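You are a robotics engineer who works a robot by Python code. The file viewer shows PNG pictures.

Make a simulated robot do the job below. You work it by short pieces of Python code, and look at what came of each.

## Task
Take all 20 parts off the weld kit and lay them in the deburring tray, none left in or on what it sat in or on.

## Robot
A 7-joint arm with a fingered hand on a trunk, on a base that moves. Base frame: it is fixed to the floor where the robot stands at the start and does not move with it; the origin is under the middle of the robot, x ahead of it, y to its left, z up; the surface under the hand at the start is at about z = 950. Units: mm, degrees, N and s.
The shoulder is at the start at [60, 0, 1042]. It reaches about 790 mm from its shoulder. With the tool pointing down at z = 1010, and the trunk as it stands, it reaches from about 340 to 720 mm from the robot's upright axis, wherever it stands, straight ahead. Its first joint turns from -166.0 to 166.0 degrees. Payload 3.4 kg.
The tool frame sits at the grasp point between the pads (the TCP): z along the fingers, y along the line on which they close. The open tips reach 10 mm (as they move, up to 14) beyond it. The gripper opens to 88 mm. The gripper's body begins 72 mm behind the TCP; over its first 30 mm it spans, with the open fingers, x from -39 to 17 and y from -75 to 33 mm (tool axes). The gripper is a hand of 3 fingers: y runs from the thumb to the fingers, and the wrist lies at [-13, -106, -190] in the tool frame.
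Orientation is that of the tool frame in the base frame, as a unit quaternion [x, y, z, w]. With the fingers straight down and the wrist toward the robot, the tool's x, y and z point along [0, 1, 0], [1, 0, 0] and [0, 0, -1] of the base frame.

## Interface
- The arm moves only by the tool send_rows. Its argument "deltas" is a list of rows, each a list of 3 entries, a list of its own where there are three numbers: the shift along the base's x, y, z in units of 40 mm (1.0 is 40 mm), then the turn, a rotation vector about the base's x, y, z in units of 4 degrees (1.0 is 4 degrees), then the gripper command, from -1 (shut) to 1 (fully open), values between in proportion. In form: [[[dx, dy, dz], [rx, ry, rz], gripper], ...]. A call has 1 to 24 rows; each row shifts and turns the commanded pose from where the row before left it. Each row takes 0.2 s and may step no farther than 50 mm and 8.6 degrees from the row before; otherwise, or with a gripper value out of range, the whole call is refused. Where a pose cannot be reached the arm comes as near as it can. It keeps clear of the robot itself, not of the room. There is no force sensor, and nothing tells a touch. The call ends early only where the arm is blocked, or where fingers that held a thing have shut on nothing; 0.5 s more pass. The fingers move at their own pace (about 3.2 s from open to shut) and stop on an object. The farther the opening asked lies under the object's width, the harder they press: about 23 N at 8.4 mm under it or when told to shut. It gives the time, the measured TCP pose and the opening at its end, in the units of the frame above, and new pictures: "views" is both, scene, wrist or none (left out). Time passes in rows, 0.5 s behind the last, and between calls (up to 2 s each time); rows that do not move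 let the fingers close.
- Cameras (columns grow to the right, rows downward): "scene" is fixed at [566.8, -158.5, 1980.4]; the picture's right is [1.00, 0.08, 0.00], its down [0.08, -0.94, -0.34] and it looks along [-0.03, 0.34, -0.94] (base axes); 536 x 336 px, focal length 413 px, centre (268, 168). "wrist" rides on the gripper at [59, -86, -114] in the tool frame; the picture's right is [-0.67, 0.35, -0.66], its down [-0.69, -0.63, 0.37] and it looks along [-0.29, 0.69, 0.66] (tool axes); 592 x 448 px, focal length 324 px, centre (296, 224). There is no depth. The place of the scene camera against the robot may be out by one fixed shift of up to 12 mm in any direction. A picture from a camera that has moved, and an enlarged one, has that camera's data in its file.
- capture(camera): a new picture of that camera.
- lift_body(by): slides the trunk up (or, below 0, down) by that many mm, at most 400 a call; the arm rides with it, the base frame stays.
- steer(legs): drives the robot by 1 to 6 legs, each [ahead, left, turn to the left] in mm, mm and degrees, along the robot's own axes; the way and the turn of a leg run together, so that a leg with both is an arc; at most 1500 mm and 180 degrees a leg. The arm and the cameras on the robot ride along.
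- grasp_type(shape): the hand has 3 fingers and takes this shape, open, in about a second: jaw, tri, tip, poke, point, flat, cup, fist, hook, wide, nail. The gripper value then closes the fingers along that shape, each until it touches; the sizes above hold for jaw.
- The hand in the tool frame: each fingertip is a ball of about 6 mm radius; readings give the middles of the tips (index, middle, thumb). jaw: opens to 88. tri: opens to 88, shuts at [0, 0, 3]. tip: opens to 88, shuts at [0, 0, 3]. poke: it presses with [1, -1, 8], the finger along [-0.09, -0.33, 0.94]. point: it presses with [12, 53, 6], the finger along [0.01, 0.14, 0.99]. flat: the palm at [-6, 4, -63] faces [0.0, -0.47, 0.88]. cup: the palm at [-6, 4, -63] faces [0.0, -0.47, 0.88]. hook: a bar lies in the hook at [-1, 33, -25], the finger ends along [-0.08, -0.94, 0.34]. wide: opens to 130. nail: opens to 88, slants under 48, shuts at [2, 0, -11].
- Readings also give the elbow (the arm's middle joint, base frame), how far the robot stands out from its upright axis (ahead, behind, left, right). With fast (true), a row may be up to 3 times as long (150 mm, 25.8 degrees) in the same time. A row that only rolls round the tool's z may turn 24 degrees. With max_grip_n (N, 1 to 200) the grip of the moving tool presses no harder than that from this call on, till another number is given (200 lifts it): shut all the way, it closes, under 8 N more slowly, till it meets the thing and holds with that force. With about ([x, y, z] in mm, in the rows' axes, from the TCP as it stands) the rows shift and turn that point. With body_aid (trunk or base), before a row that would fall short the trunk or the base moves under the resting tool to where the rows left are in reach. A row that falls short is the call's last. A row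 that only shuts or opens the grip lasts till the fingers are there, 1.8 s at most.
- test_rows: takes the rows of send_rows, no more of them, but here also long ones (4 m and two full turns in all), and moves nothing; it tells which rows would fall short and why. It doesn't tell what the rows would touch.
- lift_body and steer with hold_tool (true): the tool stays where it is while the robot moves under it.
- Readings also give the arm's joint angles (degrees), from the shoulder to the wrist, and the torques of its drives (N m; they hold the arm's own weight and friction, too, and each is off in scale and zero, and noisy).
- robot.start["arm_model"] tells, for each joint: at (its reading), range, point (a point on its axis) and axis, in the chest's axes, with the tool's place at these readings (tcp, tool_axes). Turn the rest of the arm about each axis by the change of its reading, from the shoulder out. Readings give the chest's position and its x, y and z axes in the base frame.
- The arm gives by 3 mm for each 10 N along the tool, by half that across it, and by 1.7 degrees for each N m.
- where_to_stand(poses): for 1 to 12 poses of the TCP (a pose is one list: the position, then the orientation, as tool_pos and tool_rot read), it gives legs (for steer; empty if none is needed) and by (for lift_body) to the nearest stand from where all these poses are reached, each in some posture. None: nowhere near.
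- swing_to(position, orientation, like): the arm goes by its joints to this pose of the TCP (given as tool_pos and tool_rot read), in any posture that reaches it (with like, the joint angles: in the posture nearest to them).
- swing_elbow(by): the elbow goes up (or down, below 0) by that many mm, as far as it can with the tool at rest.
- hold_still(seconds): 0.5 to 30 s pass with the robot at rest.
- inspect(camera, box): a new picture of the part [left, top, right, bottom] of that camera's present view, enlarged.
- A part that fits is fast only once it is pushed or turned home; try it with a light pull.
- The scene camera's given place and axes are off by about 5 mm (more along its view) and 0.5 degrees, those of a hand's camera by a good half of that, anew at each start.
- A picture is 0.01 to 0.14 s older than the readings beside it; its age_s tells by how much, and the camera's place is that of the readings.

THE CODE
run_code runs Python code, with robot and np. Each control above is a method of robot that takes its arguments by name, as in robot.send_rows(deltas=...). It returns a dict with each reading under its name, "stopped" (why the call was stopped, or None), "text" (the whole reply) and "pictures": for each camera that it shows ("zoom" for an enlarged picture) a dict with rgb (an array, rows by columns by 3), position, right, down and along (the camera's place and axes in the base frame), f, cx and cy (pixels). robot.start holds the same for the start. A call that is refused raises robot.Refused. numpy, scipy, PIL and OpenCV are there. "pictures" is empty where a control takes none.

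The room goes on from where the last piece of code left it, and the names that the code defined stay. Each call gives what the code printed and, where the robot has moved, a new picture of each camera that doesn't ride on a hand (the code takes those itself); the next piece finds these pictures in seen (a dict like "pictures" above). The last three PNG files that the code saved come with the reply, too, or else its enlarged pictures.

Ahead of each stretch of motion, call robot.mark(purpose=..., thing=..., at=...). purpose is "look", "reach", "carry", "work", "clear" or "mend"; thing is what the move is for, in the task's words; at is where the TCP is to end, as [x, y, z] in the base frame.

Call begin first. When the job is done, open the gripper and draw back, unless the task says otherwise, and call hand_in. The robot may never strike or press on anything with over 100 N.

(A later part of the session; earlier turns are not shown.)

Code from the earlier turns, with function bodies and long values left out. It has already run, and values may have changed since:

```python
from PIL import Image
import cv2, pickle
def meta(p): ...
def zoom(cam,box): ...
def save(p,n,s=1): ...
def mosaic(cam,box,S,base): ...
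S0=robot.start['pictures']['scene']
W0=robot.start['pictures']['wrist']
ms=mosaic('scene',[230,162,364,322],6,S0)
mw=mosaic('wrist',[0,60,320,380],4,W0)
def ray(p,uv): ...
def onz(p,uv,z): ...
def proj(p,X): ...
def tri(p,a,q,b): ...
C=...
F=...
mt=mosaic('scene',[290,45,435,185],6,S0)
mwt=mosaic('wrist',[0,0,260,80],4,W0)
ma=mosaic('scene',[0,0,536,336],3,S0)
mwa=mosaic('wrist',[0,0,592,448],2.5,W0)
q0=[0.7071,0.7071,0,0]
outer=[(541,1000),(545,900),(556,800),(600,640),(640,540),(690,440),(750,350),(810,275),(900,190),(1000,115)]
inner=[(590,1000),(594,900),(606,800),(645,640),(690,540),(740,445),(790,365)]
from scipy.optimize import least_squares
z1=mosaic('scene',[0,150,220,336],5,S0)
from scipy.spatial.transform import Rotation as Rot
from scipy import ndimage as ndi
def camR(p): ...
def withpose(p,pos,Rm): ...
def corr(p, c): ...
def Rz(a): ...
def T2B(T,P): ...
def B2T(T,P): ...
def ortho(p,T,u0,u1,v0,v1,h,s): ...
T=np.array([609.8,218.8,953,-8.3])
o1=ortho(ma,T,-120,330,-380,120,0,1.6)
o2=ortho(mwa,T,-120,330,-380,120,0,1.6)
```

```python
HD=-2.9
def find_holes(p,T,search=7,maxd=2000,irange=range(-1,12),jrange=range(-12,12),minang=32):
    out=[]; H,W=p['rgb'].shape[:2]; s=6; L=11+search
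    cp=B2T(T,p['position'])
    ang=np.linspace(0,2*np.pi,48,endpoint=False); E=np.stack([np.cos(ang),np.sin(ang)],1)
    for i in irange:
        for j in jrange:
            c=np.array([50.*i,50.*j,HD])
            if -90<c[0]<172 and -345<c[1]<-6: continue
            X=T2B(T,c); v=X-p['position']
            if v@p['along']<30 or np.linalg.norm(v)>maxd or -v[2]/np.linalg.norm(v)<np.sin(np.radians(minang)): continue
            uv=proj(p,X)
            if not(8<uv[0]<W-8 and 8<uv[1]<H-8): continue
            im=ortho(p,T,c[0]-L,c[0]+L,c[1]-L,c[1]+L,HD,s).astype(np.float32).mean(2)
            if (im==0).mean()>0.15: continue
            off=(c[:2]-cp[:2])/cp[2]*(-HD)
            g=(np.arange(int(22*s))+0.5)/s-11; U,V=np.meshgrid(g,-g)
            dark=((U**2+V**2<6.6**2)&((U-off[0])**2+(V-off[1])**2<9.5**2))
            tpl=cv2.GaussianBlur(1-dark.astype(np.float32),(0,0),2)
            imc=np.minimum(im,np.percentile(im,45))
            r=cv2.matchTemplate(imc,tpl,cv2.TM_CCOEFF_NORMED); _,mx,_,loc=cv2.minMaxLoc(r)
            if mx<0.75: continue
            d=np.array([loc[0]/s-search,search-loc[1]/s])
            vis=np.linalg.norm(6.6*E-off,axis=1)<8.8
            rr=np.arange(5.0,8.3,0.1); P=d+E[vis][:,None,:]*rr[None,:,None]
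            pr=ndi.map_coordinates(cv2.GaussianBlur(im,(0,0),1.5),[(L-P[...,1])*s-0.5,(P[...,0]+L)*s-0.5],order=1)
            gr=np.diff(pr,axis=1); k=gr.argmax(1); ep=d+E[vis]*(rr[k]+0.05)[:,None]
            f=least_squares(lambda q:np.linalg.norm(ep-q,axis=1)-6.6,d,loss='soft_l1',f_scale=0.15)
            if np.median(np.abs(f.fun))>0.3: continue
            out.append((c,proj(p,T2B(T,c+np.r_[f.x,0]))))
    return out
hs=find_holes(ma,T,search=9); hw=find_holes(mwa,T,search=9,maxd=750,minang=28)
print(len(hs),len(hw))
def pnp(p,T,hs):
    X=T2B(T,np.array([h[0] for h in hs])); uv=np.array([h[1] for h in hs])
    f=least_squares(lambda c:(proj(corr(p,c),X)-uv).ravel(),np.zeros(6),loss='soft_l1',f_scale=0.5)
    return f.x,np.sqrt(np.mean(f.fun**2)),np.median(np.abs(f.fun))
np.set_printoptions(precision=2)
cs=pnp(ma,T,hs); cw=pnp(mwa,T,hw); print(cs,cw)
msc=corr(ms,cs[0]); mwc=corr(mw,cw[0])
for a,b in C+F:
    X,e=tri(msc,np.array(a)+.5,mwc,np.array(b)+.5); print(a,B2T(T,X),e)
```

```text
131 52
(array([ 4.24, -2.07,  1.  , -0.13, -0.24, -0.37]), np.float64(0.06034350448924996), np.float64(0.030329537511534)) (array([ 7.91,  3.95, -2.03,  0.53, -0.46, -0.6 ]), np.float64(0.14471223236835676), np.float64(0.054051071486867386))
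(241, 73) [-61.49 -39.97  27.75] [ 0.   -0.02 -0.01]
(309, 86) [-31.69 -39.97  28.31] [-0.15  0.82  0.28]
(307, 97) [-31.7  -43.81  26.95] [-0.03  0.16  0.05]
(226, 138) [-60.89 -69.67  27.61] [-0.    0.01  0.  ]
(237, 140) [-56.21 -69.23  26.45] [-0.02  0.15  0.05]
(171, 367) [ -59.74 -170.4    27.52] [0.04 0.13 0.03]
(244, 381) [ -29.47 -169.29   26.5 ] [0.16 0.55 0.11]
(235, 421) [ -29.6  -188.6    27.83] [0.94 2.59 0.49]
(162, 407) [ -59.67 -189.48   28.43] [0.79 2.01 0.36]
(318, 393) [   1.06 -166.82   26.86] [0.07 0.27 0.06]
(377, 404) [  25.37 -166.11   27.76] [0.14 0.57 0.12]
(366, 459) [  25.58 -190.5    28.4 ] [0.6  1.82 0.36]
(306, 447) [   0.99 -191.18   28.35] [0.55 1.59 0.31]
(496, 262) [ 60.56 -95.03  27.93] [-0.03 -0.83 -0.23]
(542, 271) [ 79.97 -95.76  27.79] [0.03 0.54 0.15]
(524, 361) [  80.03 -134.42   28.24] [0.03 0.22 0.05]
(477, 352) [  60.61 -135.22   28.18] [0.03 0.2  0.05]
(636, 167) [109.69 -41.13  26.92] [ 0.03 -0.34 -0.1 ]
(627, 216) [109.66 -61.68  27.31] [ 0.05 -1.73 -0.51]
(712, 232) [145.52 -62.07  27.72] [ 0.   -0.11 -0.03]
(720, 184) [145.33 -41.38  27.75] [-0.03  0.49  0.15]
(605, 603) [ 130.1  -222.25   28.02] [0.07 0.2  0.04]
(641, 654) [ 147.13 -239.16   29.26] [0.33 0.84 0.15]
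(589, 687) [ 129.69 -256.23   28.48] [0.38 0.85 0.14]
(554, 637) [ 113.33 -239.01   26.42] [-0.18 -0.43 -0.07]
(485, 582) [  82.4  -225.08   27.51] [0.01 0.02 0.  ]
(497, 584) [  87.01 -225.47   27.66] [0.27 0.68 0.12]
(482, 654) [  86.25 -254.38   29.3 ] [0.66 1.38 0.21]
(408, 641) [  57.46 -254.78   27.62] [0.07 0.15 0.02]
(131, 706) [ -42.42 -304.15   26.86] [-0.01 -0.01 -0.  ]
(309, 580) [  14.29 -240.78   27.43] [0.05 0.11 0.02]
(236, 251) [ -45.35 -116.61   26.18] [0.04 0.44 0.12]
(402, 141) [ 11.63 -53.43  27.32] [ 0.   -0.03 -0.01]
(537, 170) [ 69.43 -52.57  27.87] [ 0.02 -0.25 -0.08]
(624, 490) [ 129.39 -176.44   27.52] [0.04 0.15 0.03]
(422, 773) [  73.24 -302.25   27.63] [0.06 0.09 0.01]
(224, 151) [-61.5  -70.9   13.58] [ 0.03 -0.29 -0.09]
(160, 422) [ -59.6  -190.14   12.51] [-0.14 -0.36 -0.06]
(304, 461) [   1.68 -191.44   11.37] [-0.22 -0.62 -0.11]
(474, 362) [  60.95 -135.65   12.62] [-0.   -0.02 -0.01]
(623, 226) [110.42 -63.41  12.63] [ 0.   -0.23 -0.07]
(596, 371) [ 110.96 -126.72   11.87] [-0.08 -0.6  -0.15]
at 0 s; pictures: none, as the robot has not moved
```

```python
T0=T.copy(); CS=cs[0]
from PIL import ImageDraw
def gridimg(im,u0,v1,s,step=10,lab=50):
    I=Image.fromarray(im).convert('RGB'); D=ImageDraw.Draw(I,'RGBA'); H,W=im.shape[:2]
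    for u in np.arange(np.ceil(u0/step)*step,u0+W/s,step):
        D.line([((u-u0)*s,0),((u-u0)*s,H)],fill=(0,255,255,110 if u%lab==0 else 35))
        if u%lab==0: D.text(((u-u0)*s+2,2),'%d'%u,fill=(0,0,255))
    for v in np.arange(np.floor(v1/step)*step,v1-H/s,-step):
        D.line([(0,(v1-v)*s),(W,(v1-v)*s)],fill=(0,255,255,110 if v%lab==0 else 35))
        if v%lab==0: D.text((2,(v1-v)*s+2),'%d'%v,fill=(0,0,255))
    return np.array(I)
ok=ortho(msc,T0,-90,175,-350,-5,27.5,4); save(gridimg(ok,-90,-5,4),'ok.png')
m=(ok[...,0]>170)&(ok[...,1]>115)
m[:80]=0;m[-80:]=0;m[:,:80]=0;m[:,-80:]=0
lab,n=ndi.label(m); names=['angle 1','big hex nut','brass bush 1','channel','bush 26','tee','long tube','gusset 1','rect tube','square tube','half round','ring 32','gusset 2','bush 20','angle 2','diamond tube','brass bush 2','oval tube','small hex nut','angle 3']
OUT={}
for k in range(1,n+1):
    mk=(lab==k).astype(np.uint8)
    if mk.sum()<1200: continue
    c=max(cv2.findContours(mk,cv2.RETR_EXTERNAL,cv2.CHAIN_APPROX_NONE)[0],key=len)
    cv=lambda c:np.stack([-90+(c[:,0,0]+.5)/4,-5-(c[:,0,1]+.5)/4],1)
    P=cv(c); ctr=(P.min(0)+P.max(0))/2
    idx=int(round((-53-ctr[1])/62.3))*4+int(round((ctr[0]+45)/58))
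    OUT[names[idx]]=P
    print(idx,names[idx],ctr,P.max(0)-P.min(0)+.25, np.round(cv(cv2.approxPolyDP(c,4,True)),1).tolist() if 'bush' not in names[idx] and 'ring' not in names[idx] else '')
ot=ortho(corr(mt,CS),T0,-20,320,30,380,12,3); save(gridimg(ot,-20,380,3),'ot.png')
ot2=ortho(corr(mwt,cw[0]),T0,-20,320,30,130,12,3); save(gridimg(ot2,-20,130,3),'ot2.png')
```

```text
1 big hex nut [ 11.62 -53.5 ] [26.75 30.5 ] [[11.1, -38.4], [-1.6, -46.1], [-1.6, -60.9], [11.9, -68.6], [24.9, -60.6], [24.1, -45.4]]
0 angle 1 [-46.75 -54.5 ] [30.  30.5] [[-32.1, -39.4], [-61.6, -39.9], [-60.9, -69.6], [-56.6, -69.4], [-57.1, -44.9], [-32.4, -44.1]]
3 channel [127.5  -51.75] [36.5 22.5] [[145.4, -41.1], [140.6, -40.9], [140.6, -57.9], [118.9, -58.4], [114.4, -57.9], [113.9, -41.1], [109.6, -41.1], [109.9, -62.6], [145.6, -62.1]]
2 brass bush 1 [ 69.5  -52.88] [15.5  15.75] 
6 long tube [  70.5  -115.12] [20.5  40.25] [[60.6, -95.4], [61.1, -134.9], [80.4, -134.6], [79.9, -95.4]]
5 tee [  12.75 -115.75] [30. 30.] [[27.1, -101.1], [22.6, -101.1], [22.6, -113.6], [-2.1, -113.9], [-2.1, -118.4], [22.4, -118.1], [23.1, -130.4], [27.1, -130.6]]
7 gusset 1 [ 128.5  -114.38] [36.   23.75] [[110.6, -102.6], [111.1, -126.1], [146.1, -125.6], [145.1, -121.1], [116.1, -103.6]]
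4 bush 26 [ -45.5 -117. ] [25.5 25.5] 
11 ring 32 [ 129.5  -176.62] [31.5  31.25] 
9 square tube [  13.5  -178.38] [25.   25.25] [[25.4, -165.9], [1.1, -166.6], [1.6, -190.9], [25.9, -190.4]]
10 half round [  71.25 -177.25] [35.5 18. ] [[88.9, -168.6], [53.6, -169.4], [55.1, -175.6], [59.1, -181.4], [65.1, -185.1], [71.9, -186.1], [78.1, -184.9], [84.4, -180.4], [87.9, -174.9]]
8 rect tube [ -44.5  -179.25] [30.  20.5] [[-29.9, -169.6], [-59.4, -169.9], [-59.4, -188.9], [-29.6, -188.9]]
15 diamond tube [ 130.5 -239. ] [34.5 34.5] [[129.9, -221.9], [113.4, -239.4], [130.9, -256.1], [147.6, -238.6]]
12 gusset 2 [ -43.38 -241.75] [23.75 36.  ] [[-32.1, -223.9], [-36.6, -225.1], [-55.1, -255.9], [-54.9, -259.6], [-31.6, -259.1]]
14 angle 2 [  72.75 -240.  ] [30.  30.5] [[86.9, -224.9], [82.4, -225.1], [82.9, -249.9], [58.1, -250.4], [57.9, -254.9], [87.6, -254.4]]
13 bush 20 [  14.38 -240.88] [19.25 19.75] 
19 angle 3 [ 131.12 -301.38] [19.75 40.25] [[140.9, -281.4], [121.4, -281.6], [122.1, -321.4], [126.6, -320.9], [125.9, -286.4], [140.1, -286.1]]
18 small hex nut [  73.5  -302.25] [21.5 19. ] [[68.1, -293.1], [62.9, -302.1], [68.4, -311.6], [78.6, -311.6], [83.4, -303.9], [83.4, -300.6], [78.4, -292.9]]
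17 oval tube [  15.38 -303.25] [37.75 20.  ] [[-3.4, -303.4], [-1.9, -308.4], [2.1, -312.1], [17.1, -313.1], [29.4, -311.4], [32.9, -307.9], [34.1, -302.4], [32.9, -298.1], [28.9, -294.4], [9.9, -293.4], [0.6, -295.6]]
16 brass bush 2 [ -42.62 -304.12] [15.25 15.75]
at 0 s; pictures: ok.png, ot.png, ot2.png
```

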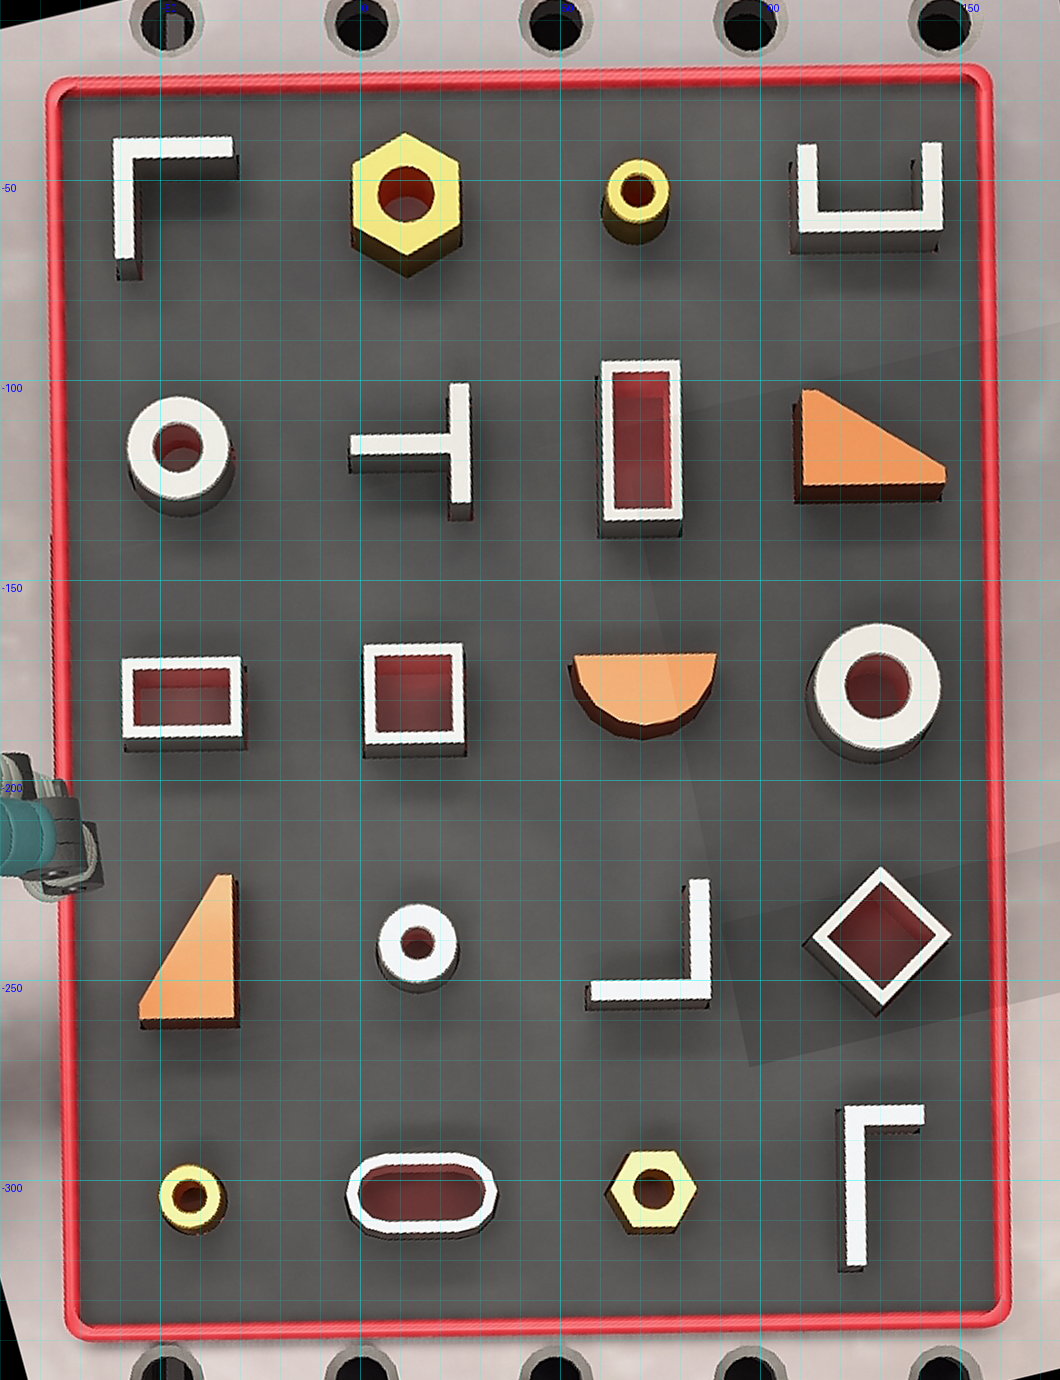

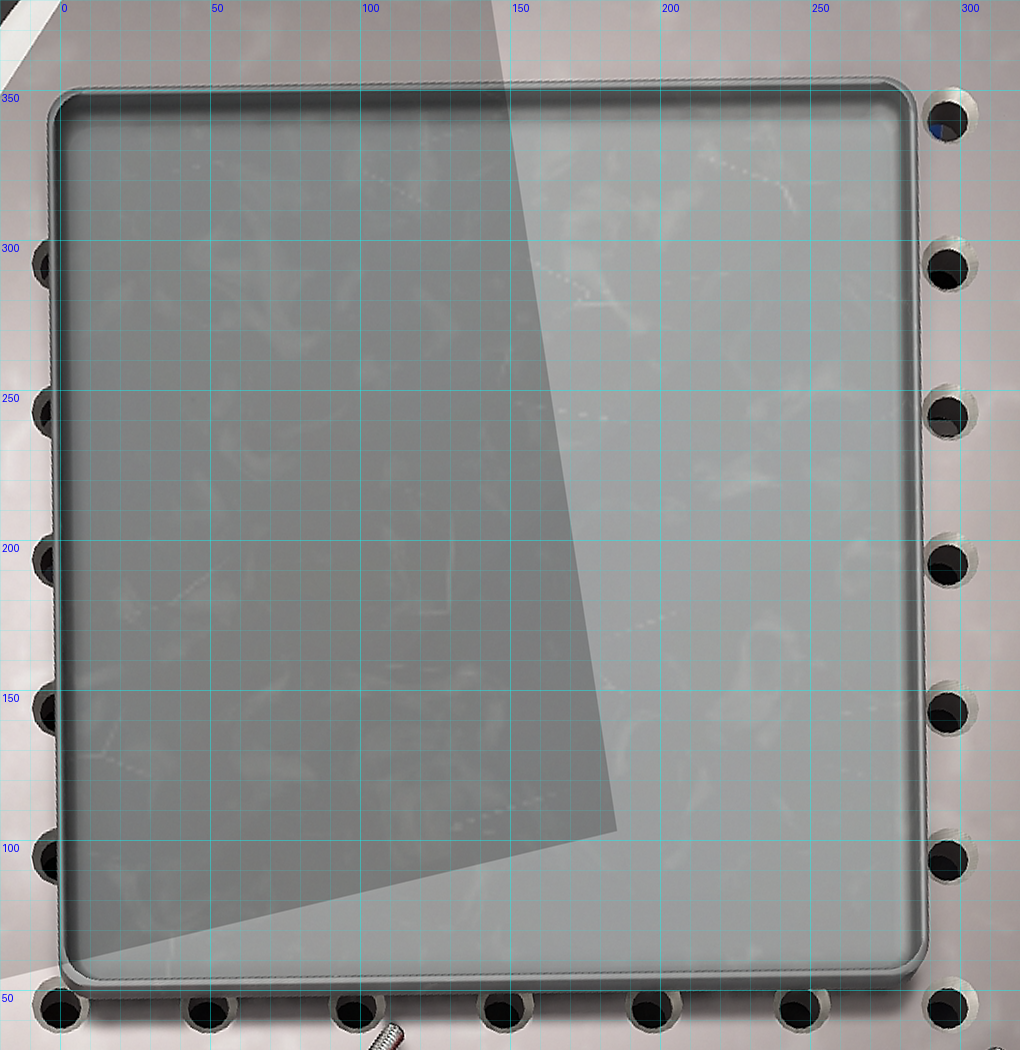

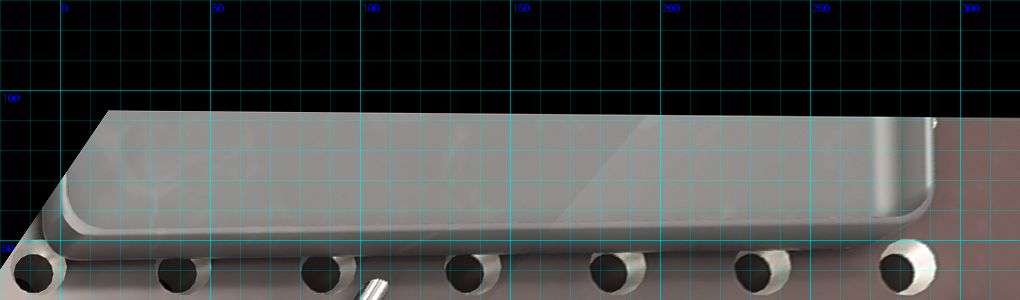

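```python
def toolR(r): return Rot.from_quat(r['tool_rot']).as_matrix()
def tipsB(r): return np.array(r['fingertips'])@toolR(r).T+np.array(r['tool_pos'])
def drawtips(p,r,rad=6):
    im=p['rgb'].copy()
    for X in tipsB(r):
        v=X-p['position']; v/=np.linalg.norm(v); a=np.cross(v,[0.3,0.2,1]); a/=np.linalg.norm(a); b=np.cross(v,a)
        t=np.linspace(0,2*np.pi,40)[:,None]
        cv2.polylines(im,[np.round((proj(p,X+rad*(a*np.cos(t)+b*np.sin(t)))-.5)*8).astype(np.int32)],True,(255,0,255),1,cv2.LINE_AA,3)
    return im
def zoomat(cam,uv,S):
    W,H=(536,336) if cam=='scene' else (592,448); w,h=int(W/S),int(H/S)
    x=int(np.clip(uv[0]-w/2,0,W-w)); y=int(np.clip(uv[1]-h/2,0,H-h)); return zoom(cam,[x,y,x+w,y+h])
r0=robot.start; tb=tipsB(r0)
za=zoomat('wrist',proj(W0,tb[:2].mean(0)),5); zb=zoomat('wrist',proj(W0,tb[2]),5)
save(np.hstack([drawtips(za,r0),drawtips(zb,r0)]),'tips.png')
zc=zoomat('scene',proj(S0,tb[:2].mean(0)),6); save(drawtips(zc,r0),'tips2.png',2)
AM=robot.start['arm_model']; A0=np.array(AM['at']); AP=np.array(AM['point']); AX=np.array(AM['axis']); AX/=np.linalg.norm(AX,axis=1)[:,None]; RG=np.array(AM['range'])
def fk(q):
    Rm=np.eye(3); t=np.zeros(3); pts=[]
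    for i in range(7):
        pts.append(Rm@AP[i]+t)
        Ri=Rot.from_rotvec(AX[i]*np.radians(q[i]-A0[i])).as_matrix()
        t=t+Rm@(AP[i]-Ri@AP[i]); Rm=Rm@Ri
    return Rm@np.array(AM['tcp'])+t, Rm@np.array(AM['tool_axes']).T, np.array(pts)
RD=np.array([[0,1,0],[1,0,0],[0,0,-1.]])
def ik(P,Rt,stand,q0=A0):
    Rb=Rz(stand[2]); Pc=Rb.T@(np.array(P)-np.array([stand[0],stand[1],stand[3]])); Rc=Rb.T@Rt
    def res(q):
        p,Rm,_=fk(q); return np.r_[p-Pc,np.degrees(Rot.from_matrix(Rm@Rc.T).as_rotvec())*5,0.002*q[2]]
    f=least_squares(res,q0,bounds=(RG[:,0],RG[:,1]),max_nfev=60); return f.x,np.linalg.norm(f.fun[:6])
for zc_ in (942,1042,1117):
    for x in (400,650,700,720,740):
        q,e=ik([x,0,975],RD,[0,0,0,zc_]); print(zc_,x,q,round(e,1))
```

```text
942 400 [  2.96 -24.64  -0.   126.13   2.66  41.54  -4.37] 0.0
942 650 [ 1.43 33.43 -0.   58.38  1.08 51.17 -1.84] 0.0
942 700 [ 1.53 59.84  1.64 13.8  -0.78 69.04 -1.15] 2.5
942 720 [ 1.25 60.68  0.04 13.78  0.72 66.44 -1.17] 17.3
942 740 [ 1.38 61.5   1.38 13.79 -0.67 63.85 -0.87] 32.2
1042 400 [  2.97 -17.96  -0.   139.97   4.93  21.06  -6.99] 0.0
1042 650 [ 1.44 35.46 -0.   73.66  1.52 33.86 -2.43] 0.0
1042 700 [ 1.3  50.07 -0.   49.53  1.12 43.38 -1.87] 0.0
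1042 720 [ 1.26 59.53 -0.   33.03  0.96 50.42 -1.63] 0.0
1042 740 [ 1.19 70.53 -0.1  13.8   0.9  57.56 -1.35] 9.3
1117 400 [  2.98  -5.97  -0.   145.71  28.58   3.71 -30.93] 0.0
1117 650 [ 1.44 41.25 -0.   78.69  2.17 23.05 -3.17] 0.0
1117 700 [ 1.3  54.04 -0.02 56.57  1.46 32.37 -2.29] 0.0
1117 720 [ 1.26 61.26 -0.   43.74  1.2  37.98 -1.97] 0.0
1117 740 [ 1.3  77.73  0.61 13.79  0.26 51.4  -1.47] 0.4
at 0 s; pictures: tips.png, tips2.png
```

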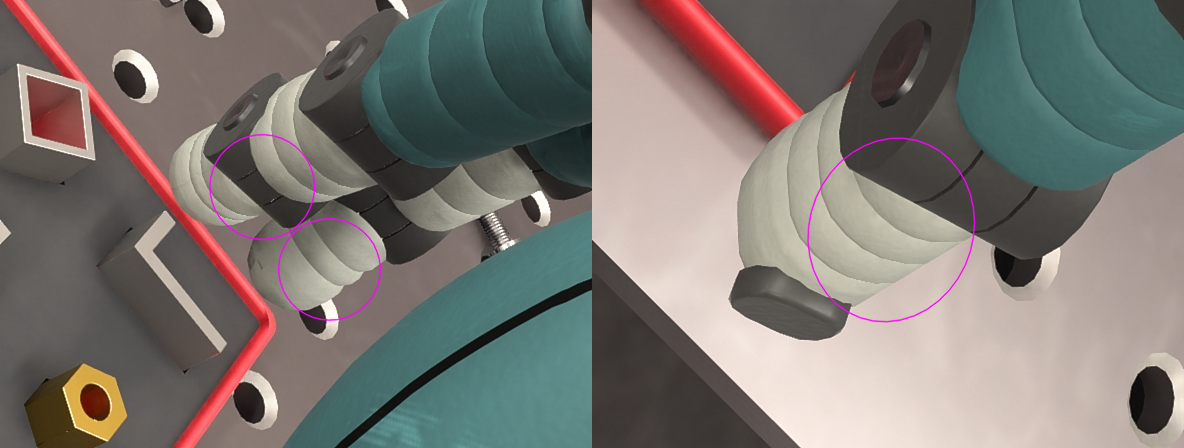

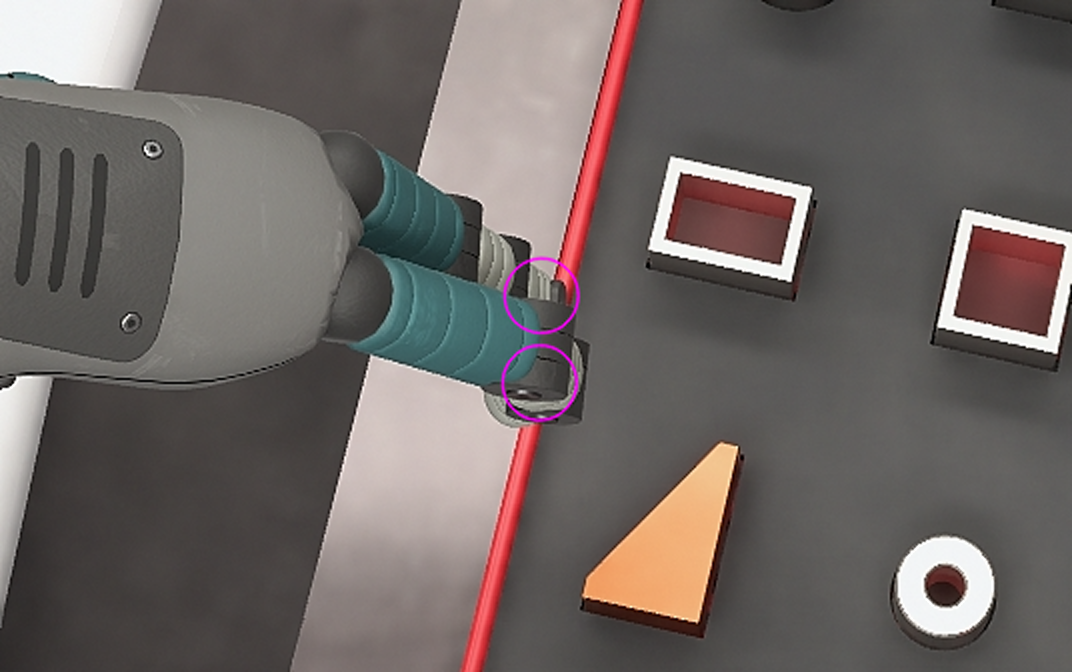

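```python
HE=np.array([4.0,0.5,0,0,0,0.])
def solveT(p,hs,Tinit):
    X=np.array([h[0] for h in hs]); uv=np.array([h[1] for h in hs])
    f=least_squares(lambda t:(proj(p,T2B(t,X))-uv).ravel(),Tinit,loss='soft_l1',f_scale=1); return f.x,np.sqrt(np.mean(f.fun**2))
T,e=solveT(corr(mwa,HE),hw,T0); print(T,e, solveT(ma,hs,T0))
def scn(p):   # scene picture with its pose in the present base-frame estimate
    q=corr(p,CS); Rd=Rz(T[3]-T0[3]); return withpose(q,T2B(T,B2T(T0,q['position'])),Rd@camR(q))
mac=scn(ma); mwac=corr(mwa,HE)
g=ma['rgb'].astype(float).mean(2)
def railedge(y):
    row=g[int(y),500:700]; k=np.where(row>170)[0]; 
    seg=np.split(k,np.where(np.diff(k)>3)[0]+1); s=max(seg,key=len); return 500+s[0],500+s[-1]+1
for uv in [(2,1024),(135,1118)]:
    for z in (780,800,820,840,860,880):
        X=onz(mwac,uv,z); a=proj(mac,X); print(X,a,railedge(a[1]))
for u in [(415,535),(432,575),(380,845),(360,850),(395,720)]: print('box',onz(mac,u,888),onz(mac,u,840))
KA=0.85
GR={'angle 1':(-59.2,-57.9,0),'big hex nut':(11.6,-51.8,0),'brass bush 1':(69.5,-52.9,0),'channel':(127.5,-50,0),
'bush 26':(-45.5,-117,-10),'tee':(12.7,-116.1,0),'long tube':(70.5,-114,0),'gusset 1':(128.6,-118.4,-106),
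'rect tube':(-44.5,-177.4,0),'square tube':(13.5,-176.8,0),'half round':(72.8,-177.3,-90),'ring 32':(129.5,-176.6,-15),
'gusset 2':(-39.3,-241.7,-16),'bush 20':(14.4,-240.9,-20),'angle 2':(85,-239.5,0),'diamond tube':(130.5,-239,-45),
'brass bush 2':(-42.6,-304.1,-25),'oval tube':(16.8,-303.2,-90),'small hex nut':(73.5,-302.2,-30),'angle 3':(124.1,-302,0)}
def contacts(name,c,a):
    P=OUT[name]; y=np.array([np.cos(np.radians(a)),np.sin(np.radians(a))]); x=np.array([-y[1],y[0]])
    px=(P-c)@x; py=(P-c)@y; o=[]
    for tx,sg in((5,1),(-9,1),(0,-1)):
        k=np.abs(px-tx)<6; o.append(sg*np.max(sg*py[k]+np.sqrt(36-(px[k]-tx)**2)))
    return np.array(o),(px.min(),px.max(),py.min(),py.max())
G={}
for n_,(u,v,a) in GR.items():
    a+=KA; c=np.array([u,v]); y=np.array([np.cos(np.radians(a)),np.sin(np.radians(a))]); x=np.array([-y[1],y[0]])
    if any(k in n_ for k in('bush','ring','diamond','small hex')): c=c+1.6*x
    o,ext=contacts(n_,c,a); c=c+y*((o[:2].mean()+o[2])/2+0.3); o,ext=contacts(n_,c,a)
    G[n_]=dict(c=c,a=a,w=o[:2].mean()-o[2]-12,ext=np.array(ext),o=o); print(n_,c,a,o,round(G[n_]['w'],1),np.array(ext))
```

```text
[615.52 219.11 951.27  -9.2 ] 0.29473387678528223 (array([609.93, 218.3 , 955.38,  -8.76]), np.float64(0.21965785793220882))
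[385.62  22.42 780.  ] [628.21 742.08] (np.int64(573), np.int64(615))
[385.41  23.29 800.  ] [625.25 737.74] (np.int64(574), np.int64(615))
[385.19  24.17 820.  ] [622.19 733.27] (np.int64(579), np.int64(616))
[384.97  25.05 840.  ] [619.03 728.66] (np.int64(596), np.int64(618))
[384.76  25.92 860.  ] [615.76 723.89] (np.int64(529), np.int64(530))
Traceback (most recent call last):
  File "code11", line 15, in <module>
    X=onz(mwac,uv,z); a=proj(mac,X); print(X,a,railedge(a[1]))
                                               ~~~~~~~~^^^^^^
  File "code11", line 12, in railedge
    seg=np.split(k,np.where(np.diff(k)>3)[0]+1); s=max(seg,key=len); return 500+s[0],500+s[-1]+1
                                                                                ~^^^
IndexError: index 0 is out of bounds for axis 0 with size 0
at 0 s; pictures: none, as the robot has not moved
```

```python
for z in (820,840,860):
    X=onz(mwac,(135,1118),z); a=proj(mac,X); print(X,a,railedge(a[1]))
for u in [(415,535),(432,575),(380,845),(360,850),(395,720)]: print('box',onz(mac,u,888),onz(mac,u,840))
P=np.array([onz(mac,u,845)[:2] for u in outer]); RAIL=least_squares(lambda c:np.linalg.norm(P-c[:2],axis=1)-c[2],[1300,-100,1000]).x; print(RAIL,P)
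KA=0.85
GR={'angle 1':(-59.2,-57.9,0),'big hex nut':(11.6,-51.8,0),'brass bush 1':(69.5,-52.9,0),'channel':(127.5,-50,0),
'bush 26':(-45.5,-117,-10),'tee':(12.7,-116.1,0),'long tube':(70.5,-114,0),'gusset 1':(128.6,-118.4,-106),
'rect tube':(-44.5,-177.4,0),'square tube':(13.5,-176.8,0),'half round':(72.8,-177.3,-90),'ring 32':(129.5,-176.6,-15),
'gusset 2':(-39.3,-241.7,-16),'bush 20':(14.4,-240.9,-20),'angle 2':(85,-239.5,0),'diamond tube':(130.5,-239,-45),
'brass bush 2':(-42.6,-304.1,-25),'oval tube':(16.8,-303.2,-90),'small hex nut':(73.5,-302.2,-30),'angle 3':(124.1,-302,0)}
def contacts(name,c,a):
    P=OUT[name]; y=np.array([np.cos(np.radians(a)),np.sin(np.radians(a))]); x=np.array([-y[1],y[0]])
    px=(P-c)@x; py=(P-c)@y; o=[]
    for tx,sg in((5,1),(-9,1),(0,-1)):
        k=np.abs(px-tx)<6; o.append(sg*np.max(sg*py[k]+np.sqrt(36-(px[k]-tx)**2)))
    return np.array(o),(px.min(),px.max(),py.min(),py.max())
G={}
def mkgrasp(n_,u,v,a):
    a+=KA; c=np.array([u,v]); y=np.array([np.cos(np.radians(a)),np.sin(np.radians(a))]); x=np.array([-y[1],y[0]])
    if any(k in n_ for k in('bush','ring','diamond','small hex')): c=c+1.6*x
    o,ext=contacts(n_,c,a); c=c+y*((o[:2].mean()+o[2])/2+0.3); o,ext=contacts(n_,c,a)
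    G[n_]=dict(c=c,a=a,w=o[:2].mean()-o[2]-12,ext=np.array(ext),o=o); print(n_,c,a,o,round(G[n_]['w'],1),np.array(ext))
for n_,(u,v,a) in GR.items(): mkgrasp(n_,u,v,a)
def Rtool(a): return Rz(a+T[3])@RD
for sy in (260,300,340):
    D=RAIL[2]+190+38; sx=RAIL[0]-np.sqrt(D**2-(sy-RAIL[1])**2); hd=np.degrees(np.arctan2(RAIL[1]-sy,RAIL[0]-sx))
    st=[sx,sy,hd,1042]; print('stand',np.array(st))
    for n_ in ('angle 1','gusset 1','half round','oval tube','angle 3','diamond tube'):
        q,e=ik(T2B(T,[*G[n_]['c'],25]),Rtool(G[n_]['a']),st); print(' ',n_,q.round(),round(e,1))
    for u,v in ((35,90),(35,315),(205,90),(205,315),(245,90),(245,200)):
        q,e=ik(T2B(T,[u,v,25]),Rtool(KA),st); print(' ',u,v,q.round(),round(e,1))
```

```text
[380.07 -40.7  820.  ] [607.68 803.86] (np.int64(560), np.int64(602))
[380.07 -37.08 840.  ] [604.86 797.24] (np.int64(562), np.int64(603))
[380.07 -33.45 860.  ] [601.95 790.4 ] (np.int64(563), np.int64(604))
box [181.38 181.14 888.  ] [164.25 195.93 840.  ]
box [203.99 144.09 888.  ] [187.85 157.25 840.  ]
box [202.47 -96.11 888.  ] [186.26 -93.52 840.  ]
box [ 186.3  -101.46  888.  ] [169.38 -99.11 840.  ]
box [195.18  10.06 888.  ] [178.65  17.32 840.  ]
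[1402.55  -90.85 1062.68] [[ 348.85 -209.23]
 [ 340.34 -128.68]
 [ 337.61  -43.32]
 [ 357.55  105.1 ]
 [ 382.95  205.74]
 [ 419.73  313.1 ]
 [ 469.98  416.48]
 [ 524.41  507.85]
 [ 612.72  618.47]
 [ 717.23  722.88]]
angle 1 [-58.76 -57.89] 0.85 [ 7.96  8.   -8.58] 4.6 [-11.74  18.37  -2.73  27.14]
big hex nut [ 11.84 -51.8 ] 0.85 [ 18.85  18.9  -19.47] 26.3 [-16.83  13.43 -13.6   12.94]
brass bush 1 [ 68.8  -51.31] 0.85 [ 12.74  11.89 -12.91] 13.2 [-9.31  6.19 -6.94  8.33]
channel [127.84 -50.  ] 0.85 [ 23.62  23.61 -24.21] 35.8 [-12.8    9.16 -18.36  17.72]
bush 26 [ -45.63 -115.36] -9.15 [ 17.77  17.36 -18.17] 23.7 [-14.27  11.2  -12.25  12.94]
tee [  12.97 -116.1 ] 0.85 [ 20.48  20.52 -21.1 ] 29.6 [-14.74  15.07 -15.13  14.55]
long tube [  70.8 -114. ] 0.85 [ 15.4   15.44 -16.02] 19.4 [-21.02  18.9  -10.21   9.53]
gusset 1 [ 128.27 -119.6 ] -105.15 [ 11.36  15.39 -13.98] 15.4 [-21.47  18.8  -12.69  10.78]
rect tube [ -44.28 -177.4 ] 0.85 [ 20.48  20.51 -21.1 ] 29.6 [-11.88   8.07 -15.27  14.57]
square tube [  13.73 -176.8 ] 0.85 [ 17.97  18.02 -18.6 ] 24.6 [-14.06  10.83 -12.65  12.07]
half round [  72.8  -177.12] -89.15 [ 14.03  13.77 -14.5 ] 16.4 [-19.06  16.2   -8.55   8.99]
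ring 32 [ 129.6  -174.98] -14.15 [ 20.76  20.49 -21.22] 29.8 [-17.24  13.99 -15.28  15.94]
gusset 2 [ -38.11 -242.02] -15.15 [ 11.32  15.37 -13.95] 15.3 [-21.37  19.08 -12.8   10.73]
bush 20 [  14.5  -239.24] -19.15 [ 14.53  14.29 -15.01] 17.4 [-11.32   8.22  -9.15  10.15]
angle 2 [  85.35 -239.49] 0.85 [ 8.1   8.14 -8.72] 4.8 [-15.24  14.65 -27.7    2.21]
diamond tube [ 131.77 -238.  ] -44.15 [ 17.9   18.04 -18.57] 24.5 [-13.94  10.74 -12.64  12.07]
brass bush 2 [ -42.48 -302.4 ] -24.15 [ 12.4   12.11 -12.86] 13.1 [-9.37  6.08 -6.93  8.17]
oval tube [  16.8  -303.47] -89.15 [ 15.48  15.52 -16.1 ] 19.6 [-20.18  17.34 -10.2    9.66]
small hex nut [  74.35 -300.84] -29.15 [ 15.01  14.75 -15.48] 18.4 [-12.33   8.92  -9.48   9.36]
angle 3 [ 124.22 -302.  ] 0.85 [ 7.98  8.02 -8.6 ] 4.6 [-19.4   20.58  -2.8   16.96]
stand [ 160.47  260.    -15.77 1042.  ]
  angle 1 [  1. -18.  -0. 140.  14.  22. -20.] 0.0
  gusset 1 [-19.  54. -22.  45. -18.  92. 103.] 0.0
  half round [ -5.  29.  -3.  84. -38.  69. 100.] 0.0
  oval tube [-12.  26. -34.  92. -25.  51.  79.] 0.0
  angle 3 [ 25.  39.  -4.  68.  32.  46. -51.] 0.0
  diamond tube [  1.  31. -13.  81. -17.  36.  38.] 0.0
  35 90 [-26.   6.   0. 115. -27.  26.  39.] 0.0
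  35 315 [-48.  32.   7.  78. -40.  49.  67.] 0.0
  205 90 [-17.  42.   4.  63. -16.  40.  21.] 0.0
  205 315 [-39.  72.  17.  14. -39.  62.  40.] 31.0
  245 90 [-19.  56.   0.  39.  -9.  49.  15.] 0.0
  245 200 [-28.  71.  13.  14. -28.  60.  27.] 15.0
stand [ 172.47  300.    -17.63 1042.  ]
  angle 1 [  9. -17.  -0. 139.  27.  25. -40.] 0.0
  gusset 1 [-18.  52. -25.  49. -17.  87. 100.] 0.0
  half round [ -8.  29. -11.  84. -35.  64.  94.] 0.0
  oval tube [ -4.  28. -30.  89. -24.  50.  74.] 0.0
  angle 3 [ 26.  44.  -5.  59.  34.  51. -54.] 0.0
  diamond tube [  3.  33. -14.  79. -11.  35.  30.] 0.0
  35 90 [-22.   3.   0. 119. -20.  23.  28.] 0.0
  35 315 [-39.  26.  16.  89. -46.  46.  70.] 0.0
  205 90 [-16.  38.   2.  69. -10.  37.  14.] 0.0
  205 315 [-38.  71.  11.  14. -32.  64.  36.] 10.5
  245 90 [-17.  51.   0.  48.  -6.  44.  10.] 0.0
  245 200 [-27.  69.   3.  16. -16.  60.  22.] 0.0
stand [ 185.91  340.    -19.5  1042.  ]
  angle 1 [ 13. -15.  -3. 137.  34.  28. -54.] 0.0
  gusset 1 [-17.  51. -27.  51. -17.  84.  96.] 0.0
  half round [ -8.  30. -16.  84. -32.  60.  88.] 0.0
  oval tube [  3.  30. -25.  84. -24.  49.  70.] 0.0
  angle 3 [ 28.  51.  -7.  47.  35.  57. -55.] 0.0
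  diamond tube [ 12.  35.  -5.  75. -13.  36.  26.] 0.0
  35 90 [-17.  -0.   0. 122. -10.  21.  14.] 0.0
  35 315 [-49.  19.   2.  98. -38.  39.  64.] 0.0
  205 90 [-15.  36.   0.  73.  -4.  34.   6.] 0.0
  205 315 [-39.  57.   0.  37. -20.  54.  35.] 0.0
  245 90 [-14.  47.   0.  55.  -3.  41.   5.] 0.0
  245 200 [-24.  54.   5.  42. -17.  48.  22.] 0.0
at 0 s; pictures: none, as the robot has not moved
```

```python
OBS=[dict(p=meta(mwa),hs=hw,r=r0)]
th=-19.3; d=Rz(0.2-th/2)[:2,:2]@np.array([185-0.2,338+1.6])/np.sinc(np.radians(th)/2/np.pi)
print(d)
robot.mark(purpose='reach',thing='big hex nut on the weld kit',at=[620,172,1176])
r=robot.steer(legs=[[float(d[0]),float(d[1]),th]]); print(r['text'])
w=robot.capture(camera='wrist')['pictures']['wrist']; save(w,'w.png',2)
```

```text
[124.57 367.94]
t: 2.5
tool_pos: [618.0, 172.0, 1175.6]
tool_rot: [0.815, 0.579, 0.0, 0.0]
width: 87.4
shape: jaw
fingertips: [[4.9, 49.0, 1.2], [-8.9, 50.0, 3.3], [-0.1, -49.7, 1.1]]
joint angles: [1.1, -8.8, -3.2, 93.8, 2.6, 58.1, -5.1]
joint torques: [-0.35, -4.65, 0.36, -4.89, 0.04, -0.5, -0.02]
elbow: [236.5, 318.0, 1304.6]
trunk travel left (down, up): [-515.0, 75.0]
robot x, y, heading: [183.2, 339.5, -18.9]
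stands out: [528.0, 267.0, 268.0, 269.0]
chest position: [183.0, 338.0, 1041.8]
chest axes: [[0.9445, -0.3284, 0.0008], [0.3284, 0.9445, 0.0001], [-0.0008, 0.0002, 1.0]]
at 2 s; pictures: scene, w.png
```

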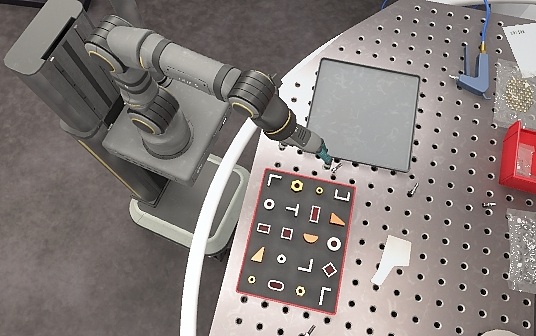

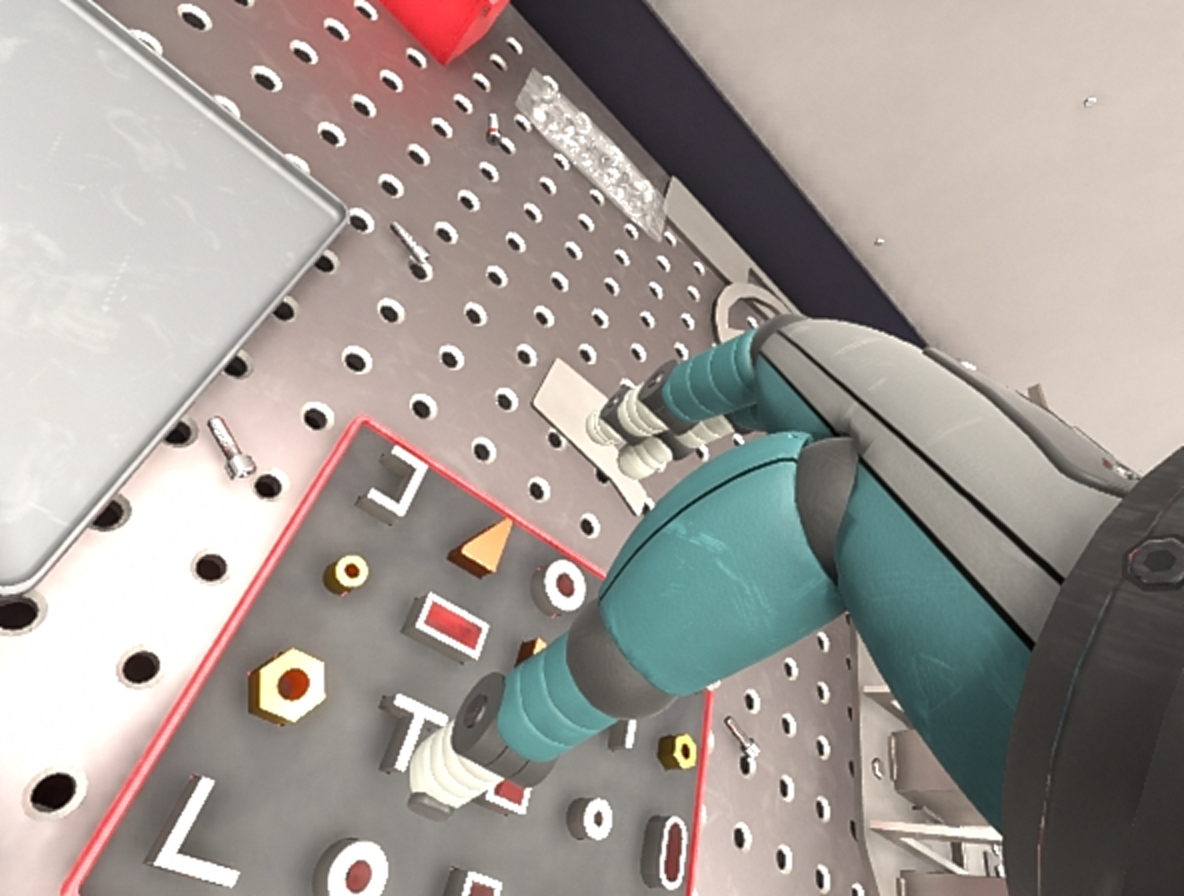

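```python
def wmos(S=2.0):
    return mosaic('wrist',[0,0,380,448],S,W0)
def observe(r,S=2.2,add=True,search=5):
    p=wmos(S); h=find_holes(corr(p,HE),T,search=search,maxd=650,minang=25)
    if len(h)<5: print('few holes',len(h)); return p,None
    t,e=solveT(corr(p,HE),h,T)
    # where the tool is, in table coordinates, by the picture minus by the model
    print('holes',len(h),'T',t,'rms',round(e,2),'tool err',B2T(t,r['tool_pos'])-B2T(T,r['tool_pos']))
    if add: OBS.append(dict(p=meta(p),hs=h,r={k:v for k,v in r.items() if k!='pictures'}))
    return p,t
p,t=observe(r); T=t
ST=dict(r=r,pos=np.array(r['tool_pos']),R=toolR(r),g=1.0)
def gv(w): return float(np.clip(w/44-1,-1,1))
def mkrows(Ps,Rs,gs):
    rows=[]; p=ST['pos']; Rm=ST['R']
    for P_,R_,g_ in zip(Ps,Rs,gs):
        rows.append([((P_-p)/40).tolist(),(np.degrees(Rot.from_matrix(R_@Rm.T).as_rotvec())/4).tolist(),float(g_)]); p=P_;Rm=R_
    return rows
def run(Ps,Rs,gs,**k):
    rows=mkrows(Ps,Rs,gs); r=robot.send_rows(deltas=rows,**k)
    ST.update(r=r,pos=np.array(Ps[-1],float),R=Rs[-1],g=gs[-1])
    if r['stopped']: print('STOPPED',r['text']); ST.update(pos=np.array(r['tool_pos']),R=toolR(r)); raise RuntimeError(r['stopped'])
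    return r
def brief(r):
    print('t',r['t'],'pos err',np.array(r['tool_pos'])-ST['pos'],'rot err',np.degrees(Rot.from_matrix(toolR(r)@ST['R'].T).as_rotvec()),'w',r['width'],r['fingertips'],r['joint angles'],r['trunk travel left (down, up)'])
def slerp(Ra,Rb,s): return Rot.from_rotvec(Rot.from_matrix(Rb@Ra.T).as_rotvec()*s).as_matrix()@Ra
def sm(s): s=np.clip(s,0,1); return s*s*(3-2*s)
def line(P,Rm,g,n,**k):
    s=sm(np.arange(1,n+1)/n); P=np.array(P,float)
    return run([ST['pos']+(P-ST['pos'])*x for x in s],[slerp(ST['R'],Rm,x) for x in s],[g]*n,**k)
g_=G['big hex nut']
robot.mark(purpose='reach',thing='big hex nut on the weld kit',at=T2B(T,[*g_['c'],26]).tolist())
r=line(T2B(T,[*g_['c'],52]),Rtool(g_['a']),gv(42),8); brief(r)
p,t=observe(r); save(drawtips(corr(p,HE),r),'w.png')
```

```text
holes 47 T [614.5  219.09 952.08  -9.24] rms 0.32 tool err [ 1.04  0.19 -0.81]
t 4.6 pos err [1.33 0.04 0.32] rot err [-0.32  0.02 -0.2 ] w 41.6 [[4.9, 27.0, 2.6], [-9.3, 27.0, 3.2], [-0.7, -26.9, 3.0]] [-1.7, -3.9, -10.7, 120.7, 22.5, 29.7, -36.3] [-515.0, 75.0]
holes 15 T [614.05 219.53 950.98  -9.28] rms 0.31 tool err [ 0.54 -0.36  1.1 ]
at 5 s; pictures: scene, w.png
```

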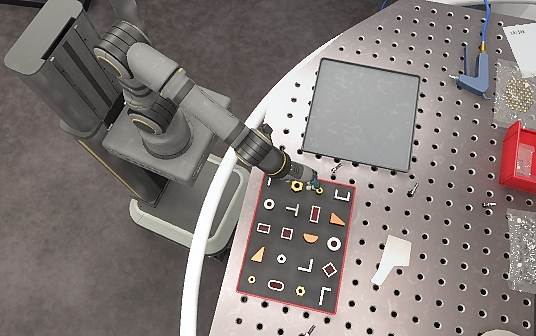

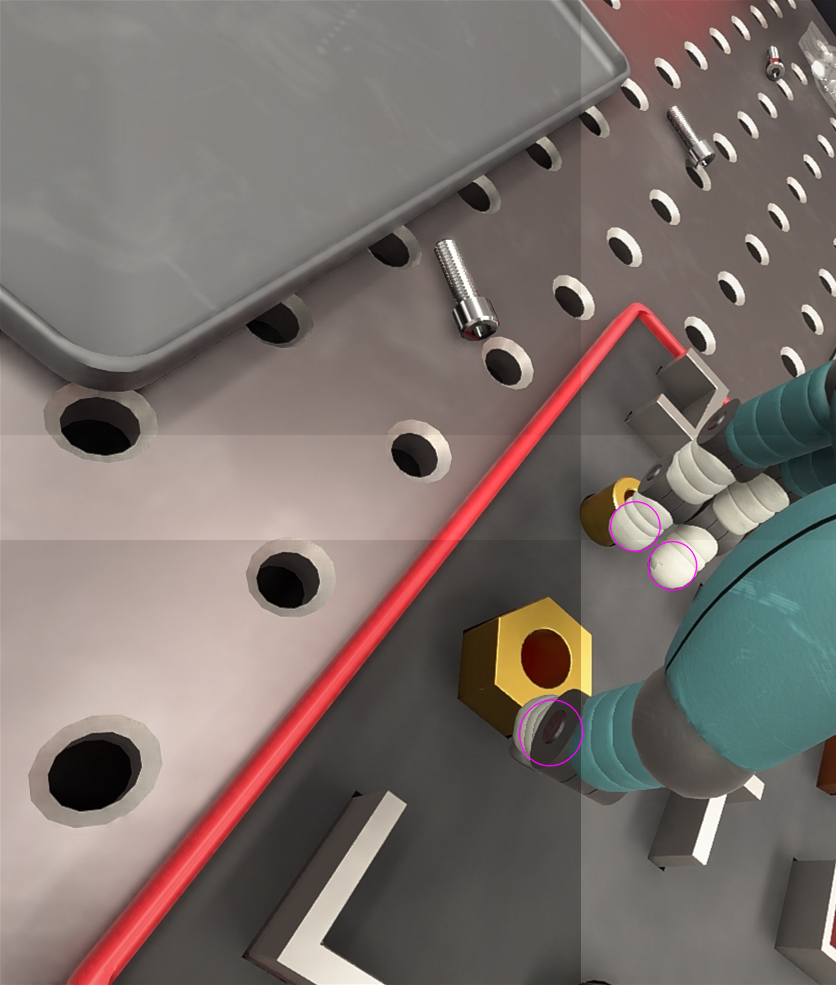

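```python
T=t
tb=tipsB(r); Wn=corr(robot.capture(camera='wrist')['pictures']['wrist'],HE)
za=corr(zoomat('wrist',proj(Wn,tb[:2].mean(0)),6),HE); zb=corr(zoomat('wrist',proj(Wn,tb[2]),6),HE)
save(np.hstack([drawtips(za,r),drawtips(zb,r)]),'tips.png')
zc=scn(zoomat('scene',proj(S0,tb.mean(0)),6)); save(drawtips(zc,r),'tips2.png',2)
print(proj(za,tb[:2]),proj(zb,tb[2]),proj(zc,tb)*2)
rh=r
```

```text
[[246.51 171.63]
 [348.44 279.33]] [299.53 229.59] [[622.52 333.82]
 [609.21 398.7 ]
 [361.53 304.38]]
at 5 s; pictures: tips.png, tips2.png
```

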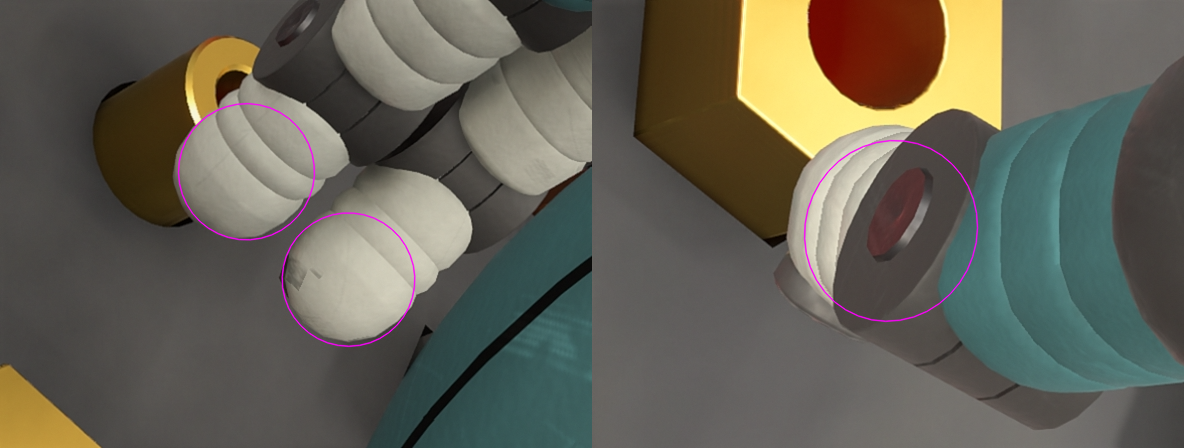

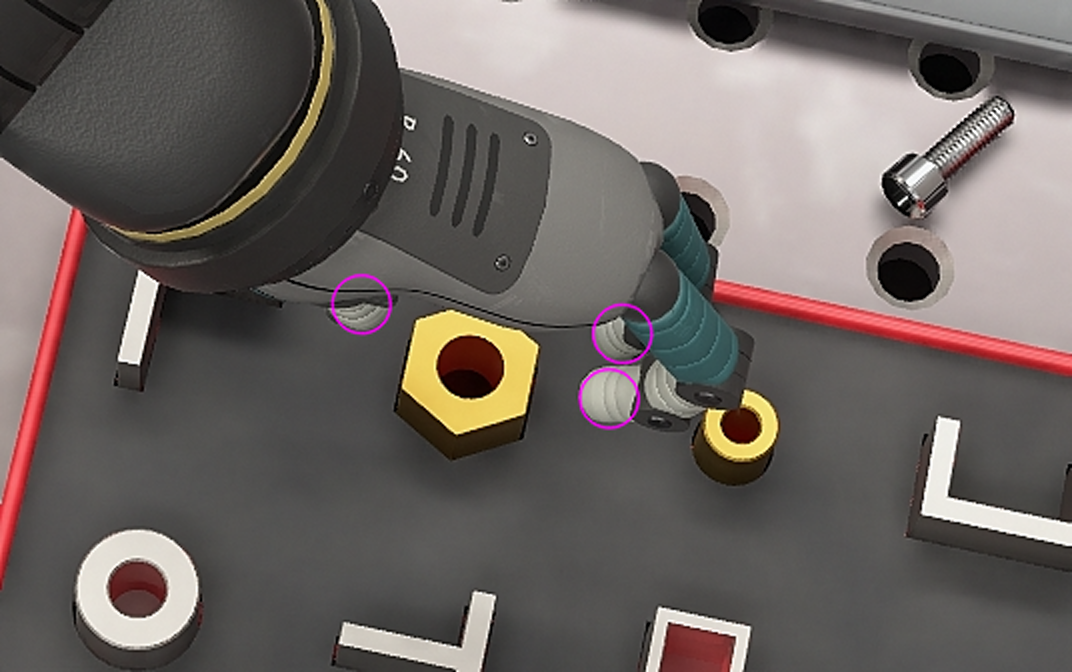

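```python
def ontoolx(p,uv,r,x):
    o,d=ray(p,uv); Rm=toolR(r); o=Rm.T@(o-np.array(r['tool_pos'])); d=Rm.T@d; return o+d*(x-o[0])/d[0]
pc=corr(p,HE)
for x in (11,13,15): print('index DIP',ontoolx(za,(297,22),r,x),'PIP',ontoolx(pc,(717,418),r,x+3))
for x in (5,6.5,8): print('thumb IP',ontoolx(zb,(900-592,214),r,x),'nail',ontoolx(zb,(775-592,275),r,x-3))
for dz in (0,5,10,15,20):
    z=r['tool_pos'][2]+dz
    print(dz,'middle DIP',toolR(r).T@(onz(zc,(657/2,421/2),z)-r['tool_pos']),'PIP',toolR(r).T@(onz(zc,(706/2,397/2),z)-r['tool_pos']))
for a,b in [((748,152),(698,42)),((629,912),(1247,728))]:
    X,e=tri(msc,np.array(a)+.5,mwc,np.array(b)+.5); print('rim',B2T(T0,X),e)
zz=mosaic('wrist',[210,130,450,390],4,W0); save(drawtips(corr(zz,HE),r),'w.png')
```

```text
index DIP [11.   36.78 -5.22] PIP [ 14.    37.95 -28.85]
index DIP [ 13.    31.42 -10.1 ] PIP [ 16.    32.16 -32.96]
index DIP [ 15.    26.06 -14.97] PIP [ 18.    26.38 -37.08]
thumb IP [  5.   -31.62  -8.93] nail [  2.   -31.17  10.88]
thumb IP [  6.5  -33.2  -12.06] nail [  3.5  -32.67   7.38]
thumb IP [  8.   -34.77 -15.18] nail [  5.   -34.17   3.89]
0 middle DIP [-12.84  37.36   0.09] PIP [-5.56 46.19  0.05]
5 middle DIP [-14.47  37.16  -4.9 ] PIP [-7.22 45.95 -4.94]
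10 middle DIP [-16.1   36.96  -9.89] PIP [-8.89 45.7  -9.93]
15 middle DIP [-17.72  36.76 -14.88] PIP [-10.55  45.45 -14.92]
20 middle DIP [-19.35  36.56 -19.88] PIP [-12.22  45.21 -19.91]
rim [156.3  -18.41  12.94] [ 0.05 -0.55 -0.17]
rim [ 162.56 -332.58   12.13] [-0.03 -0.06 -0.01]
at 5 s; pictures: w.png
```

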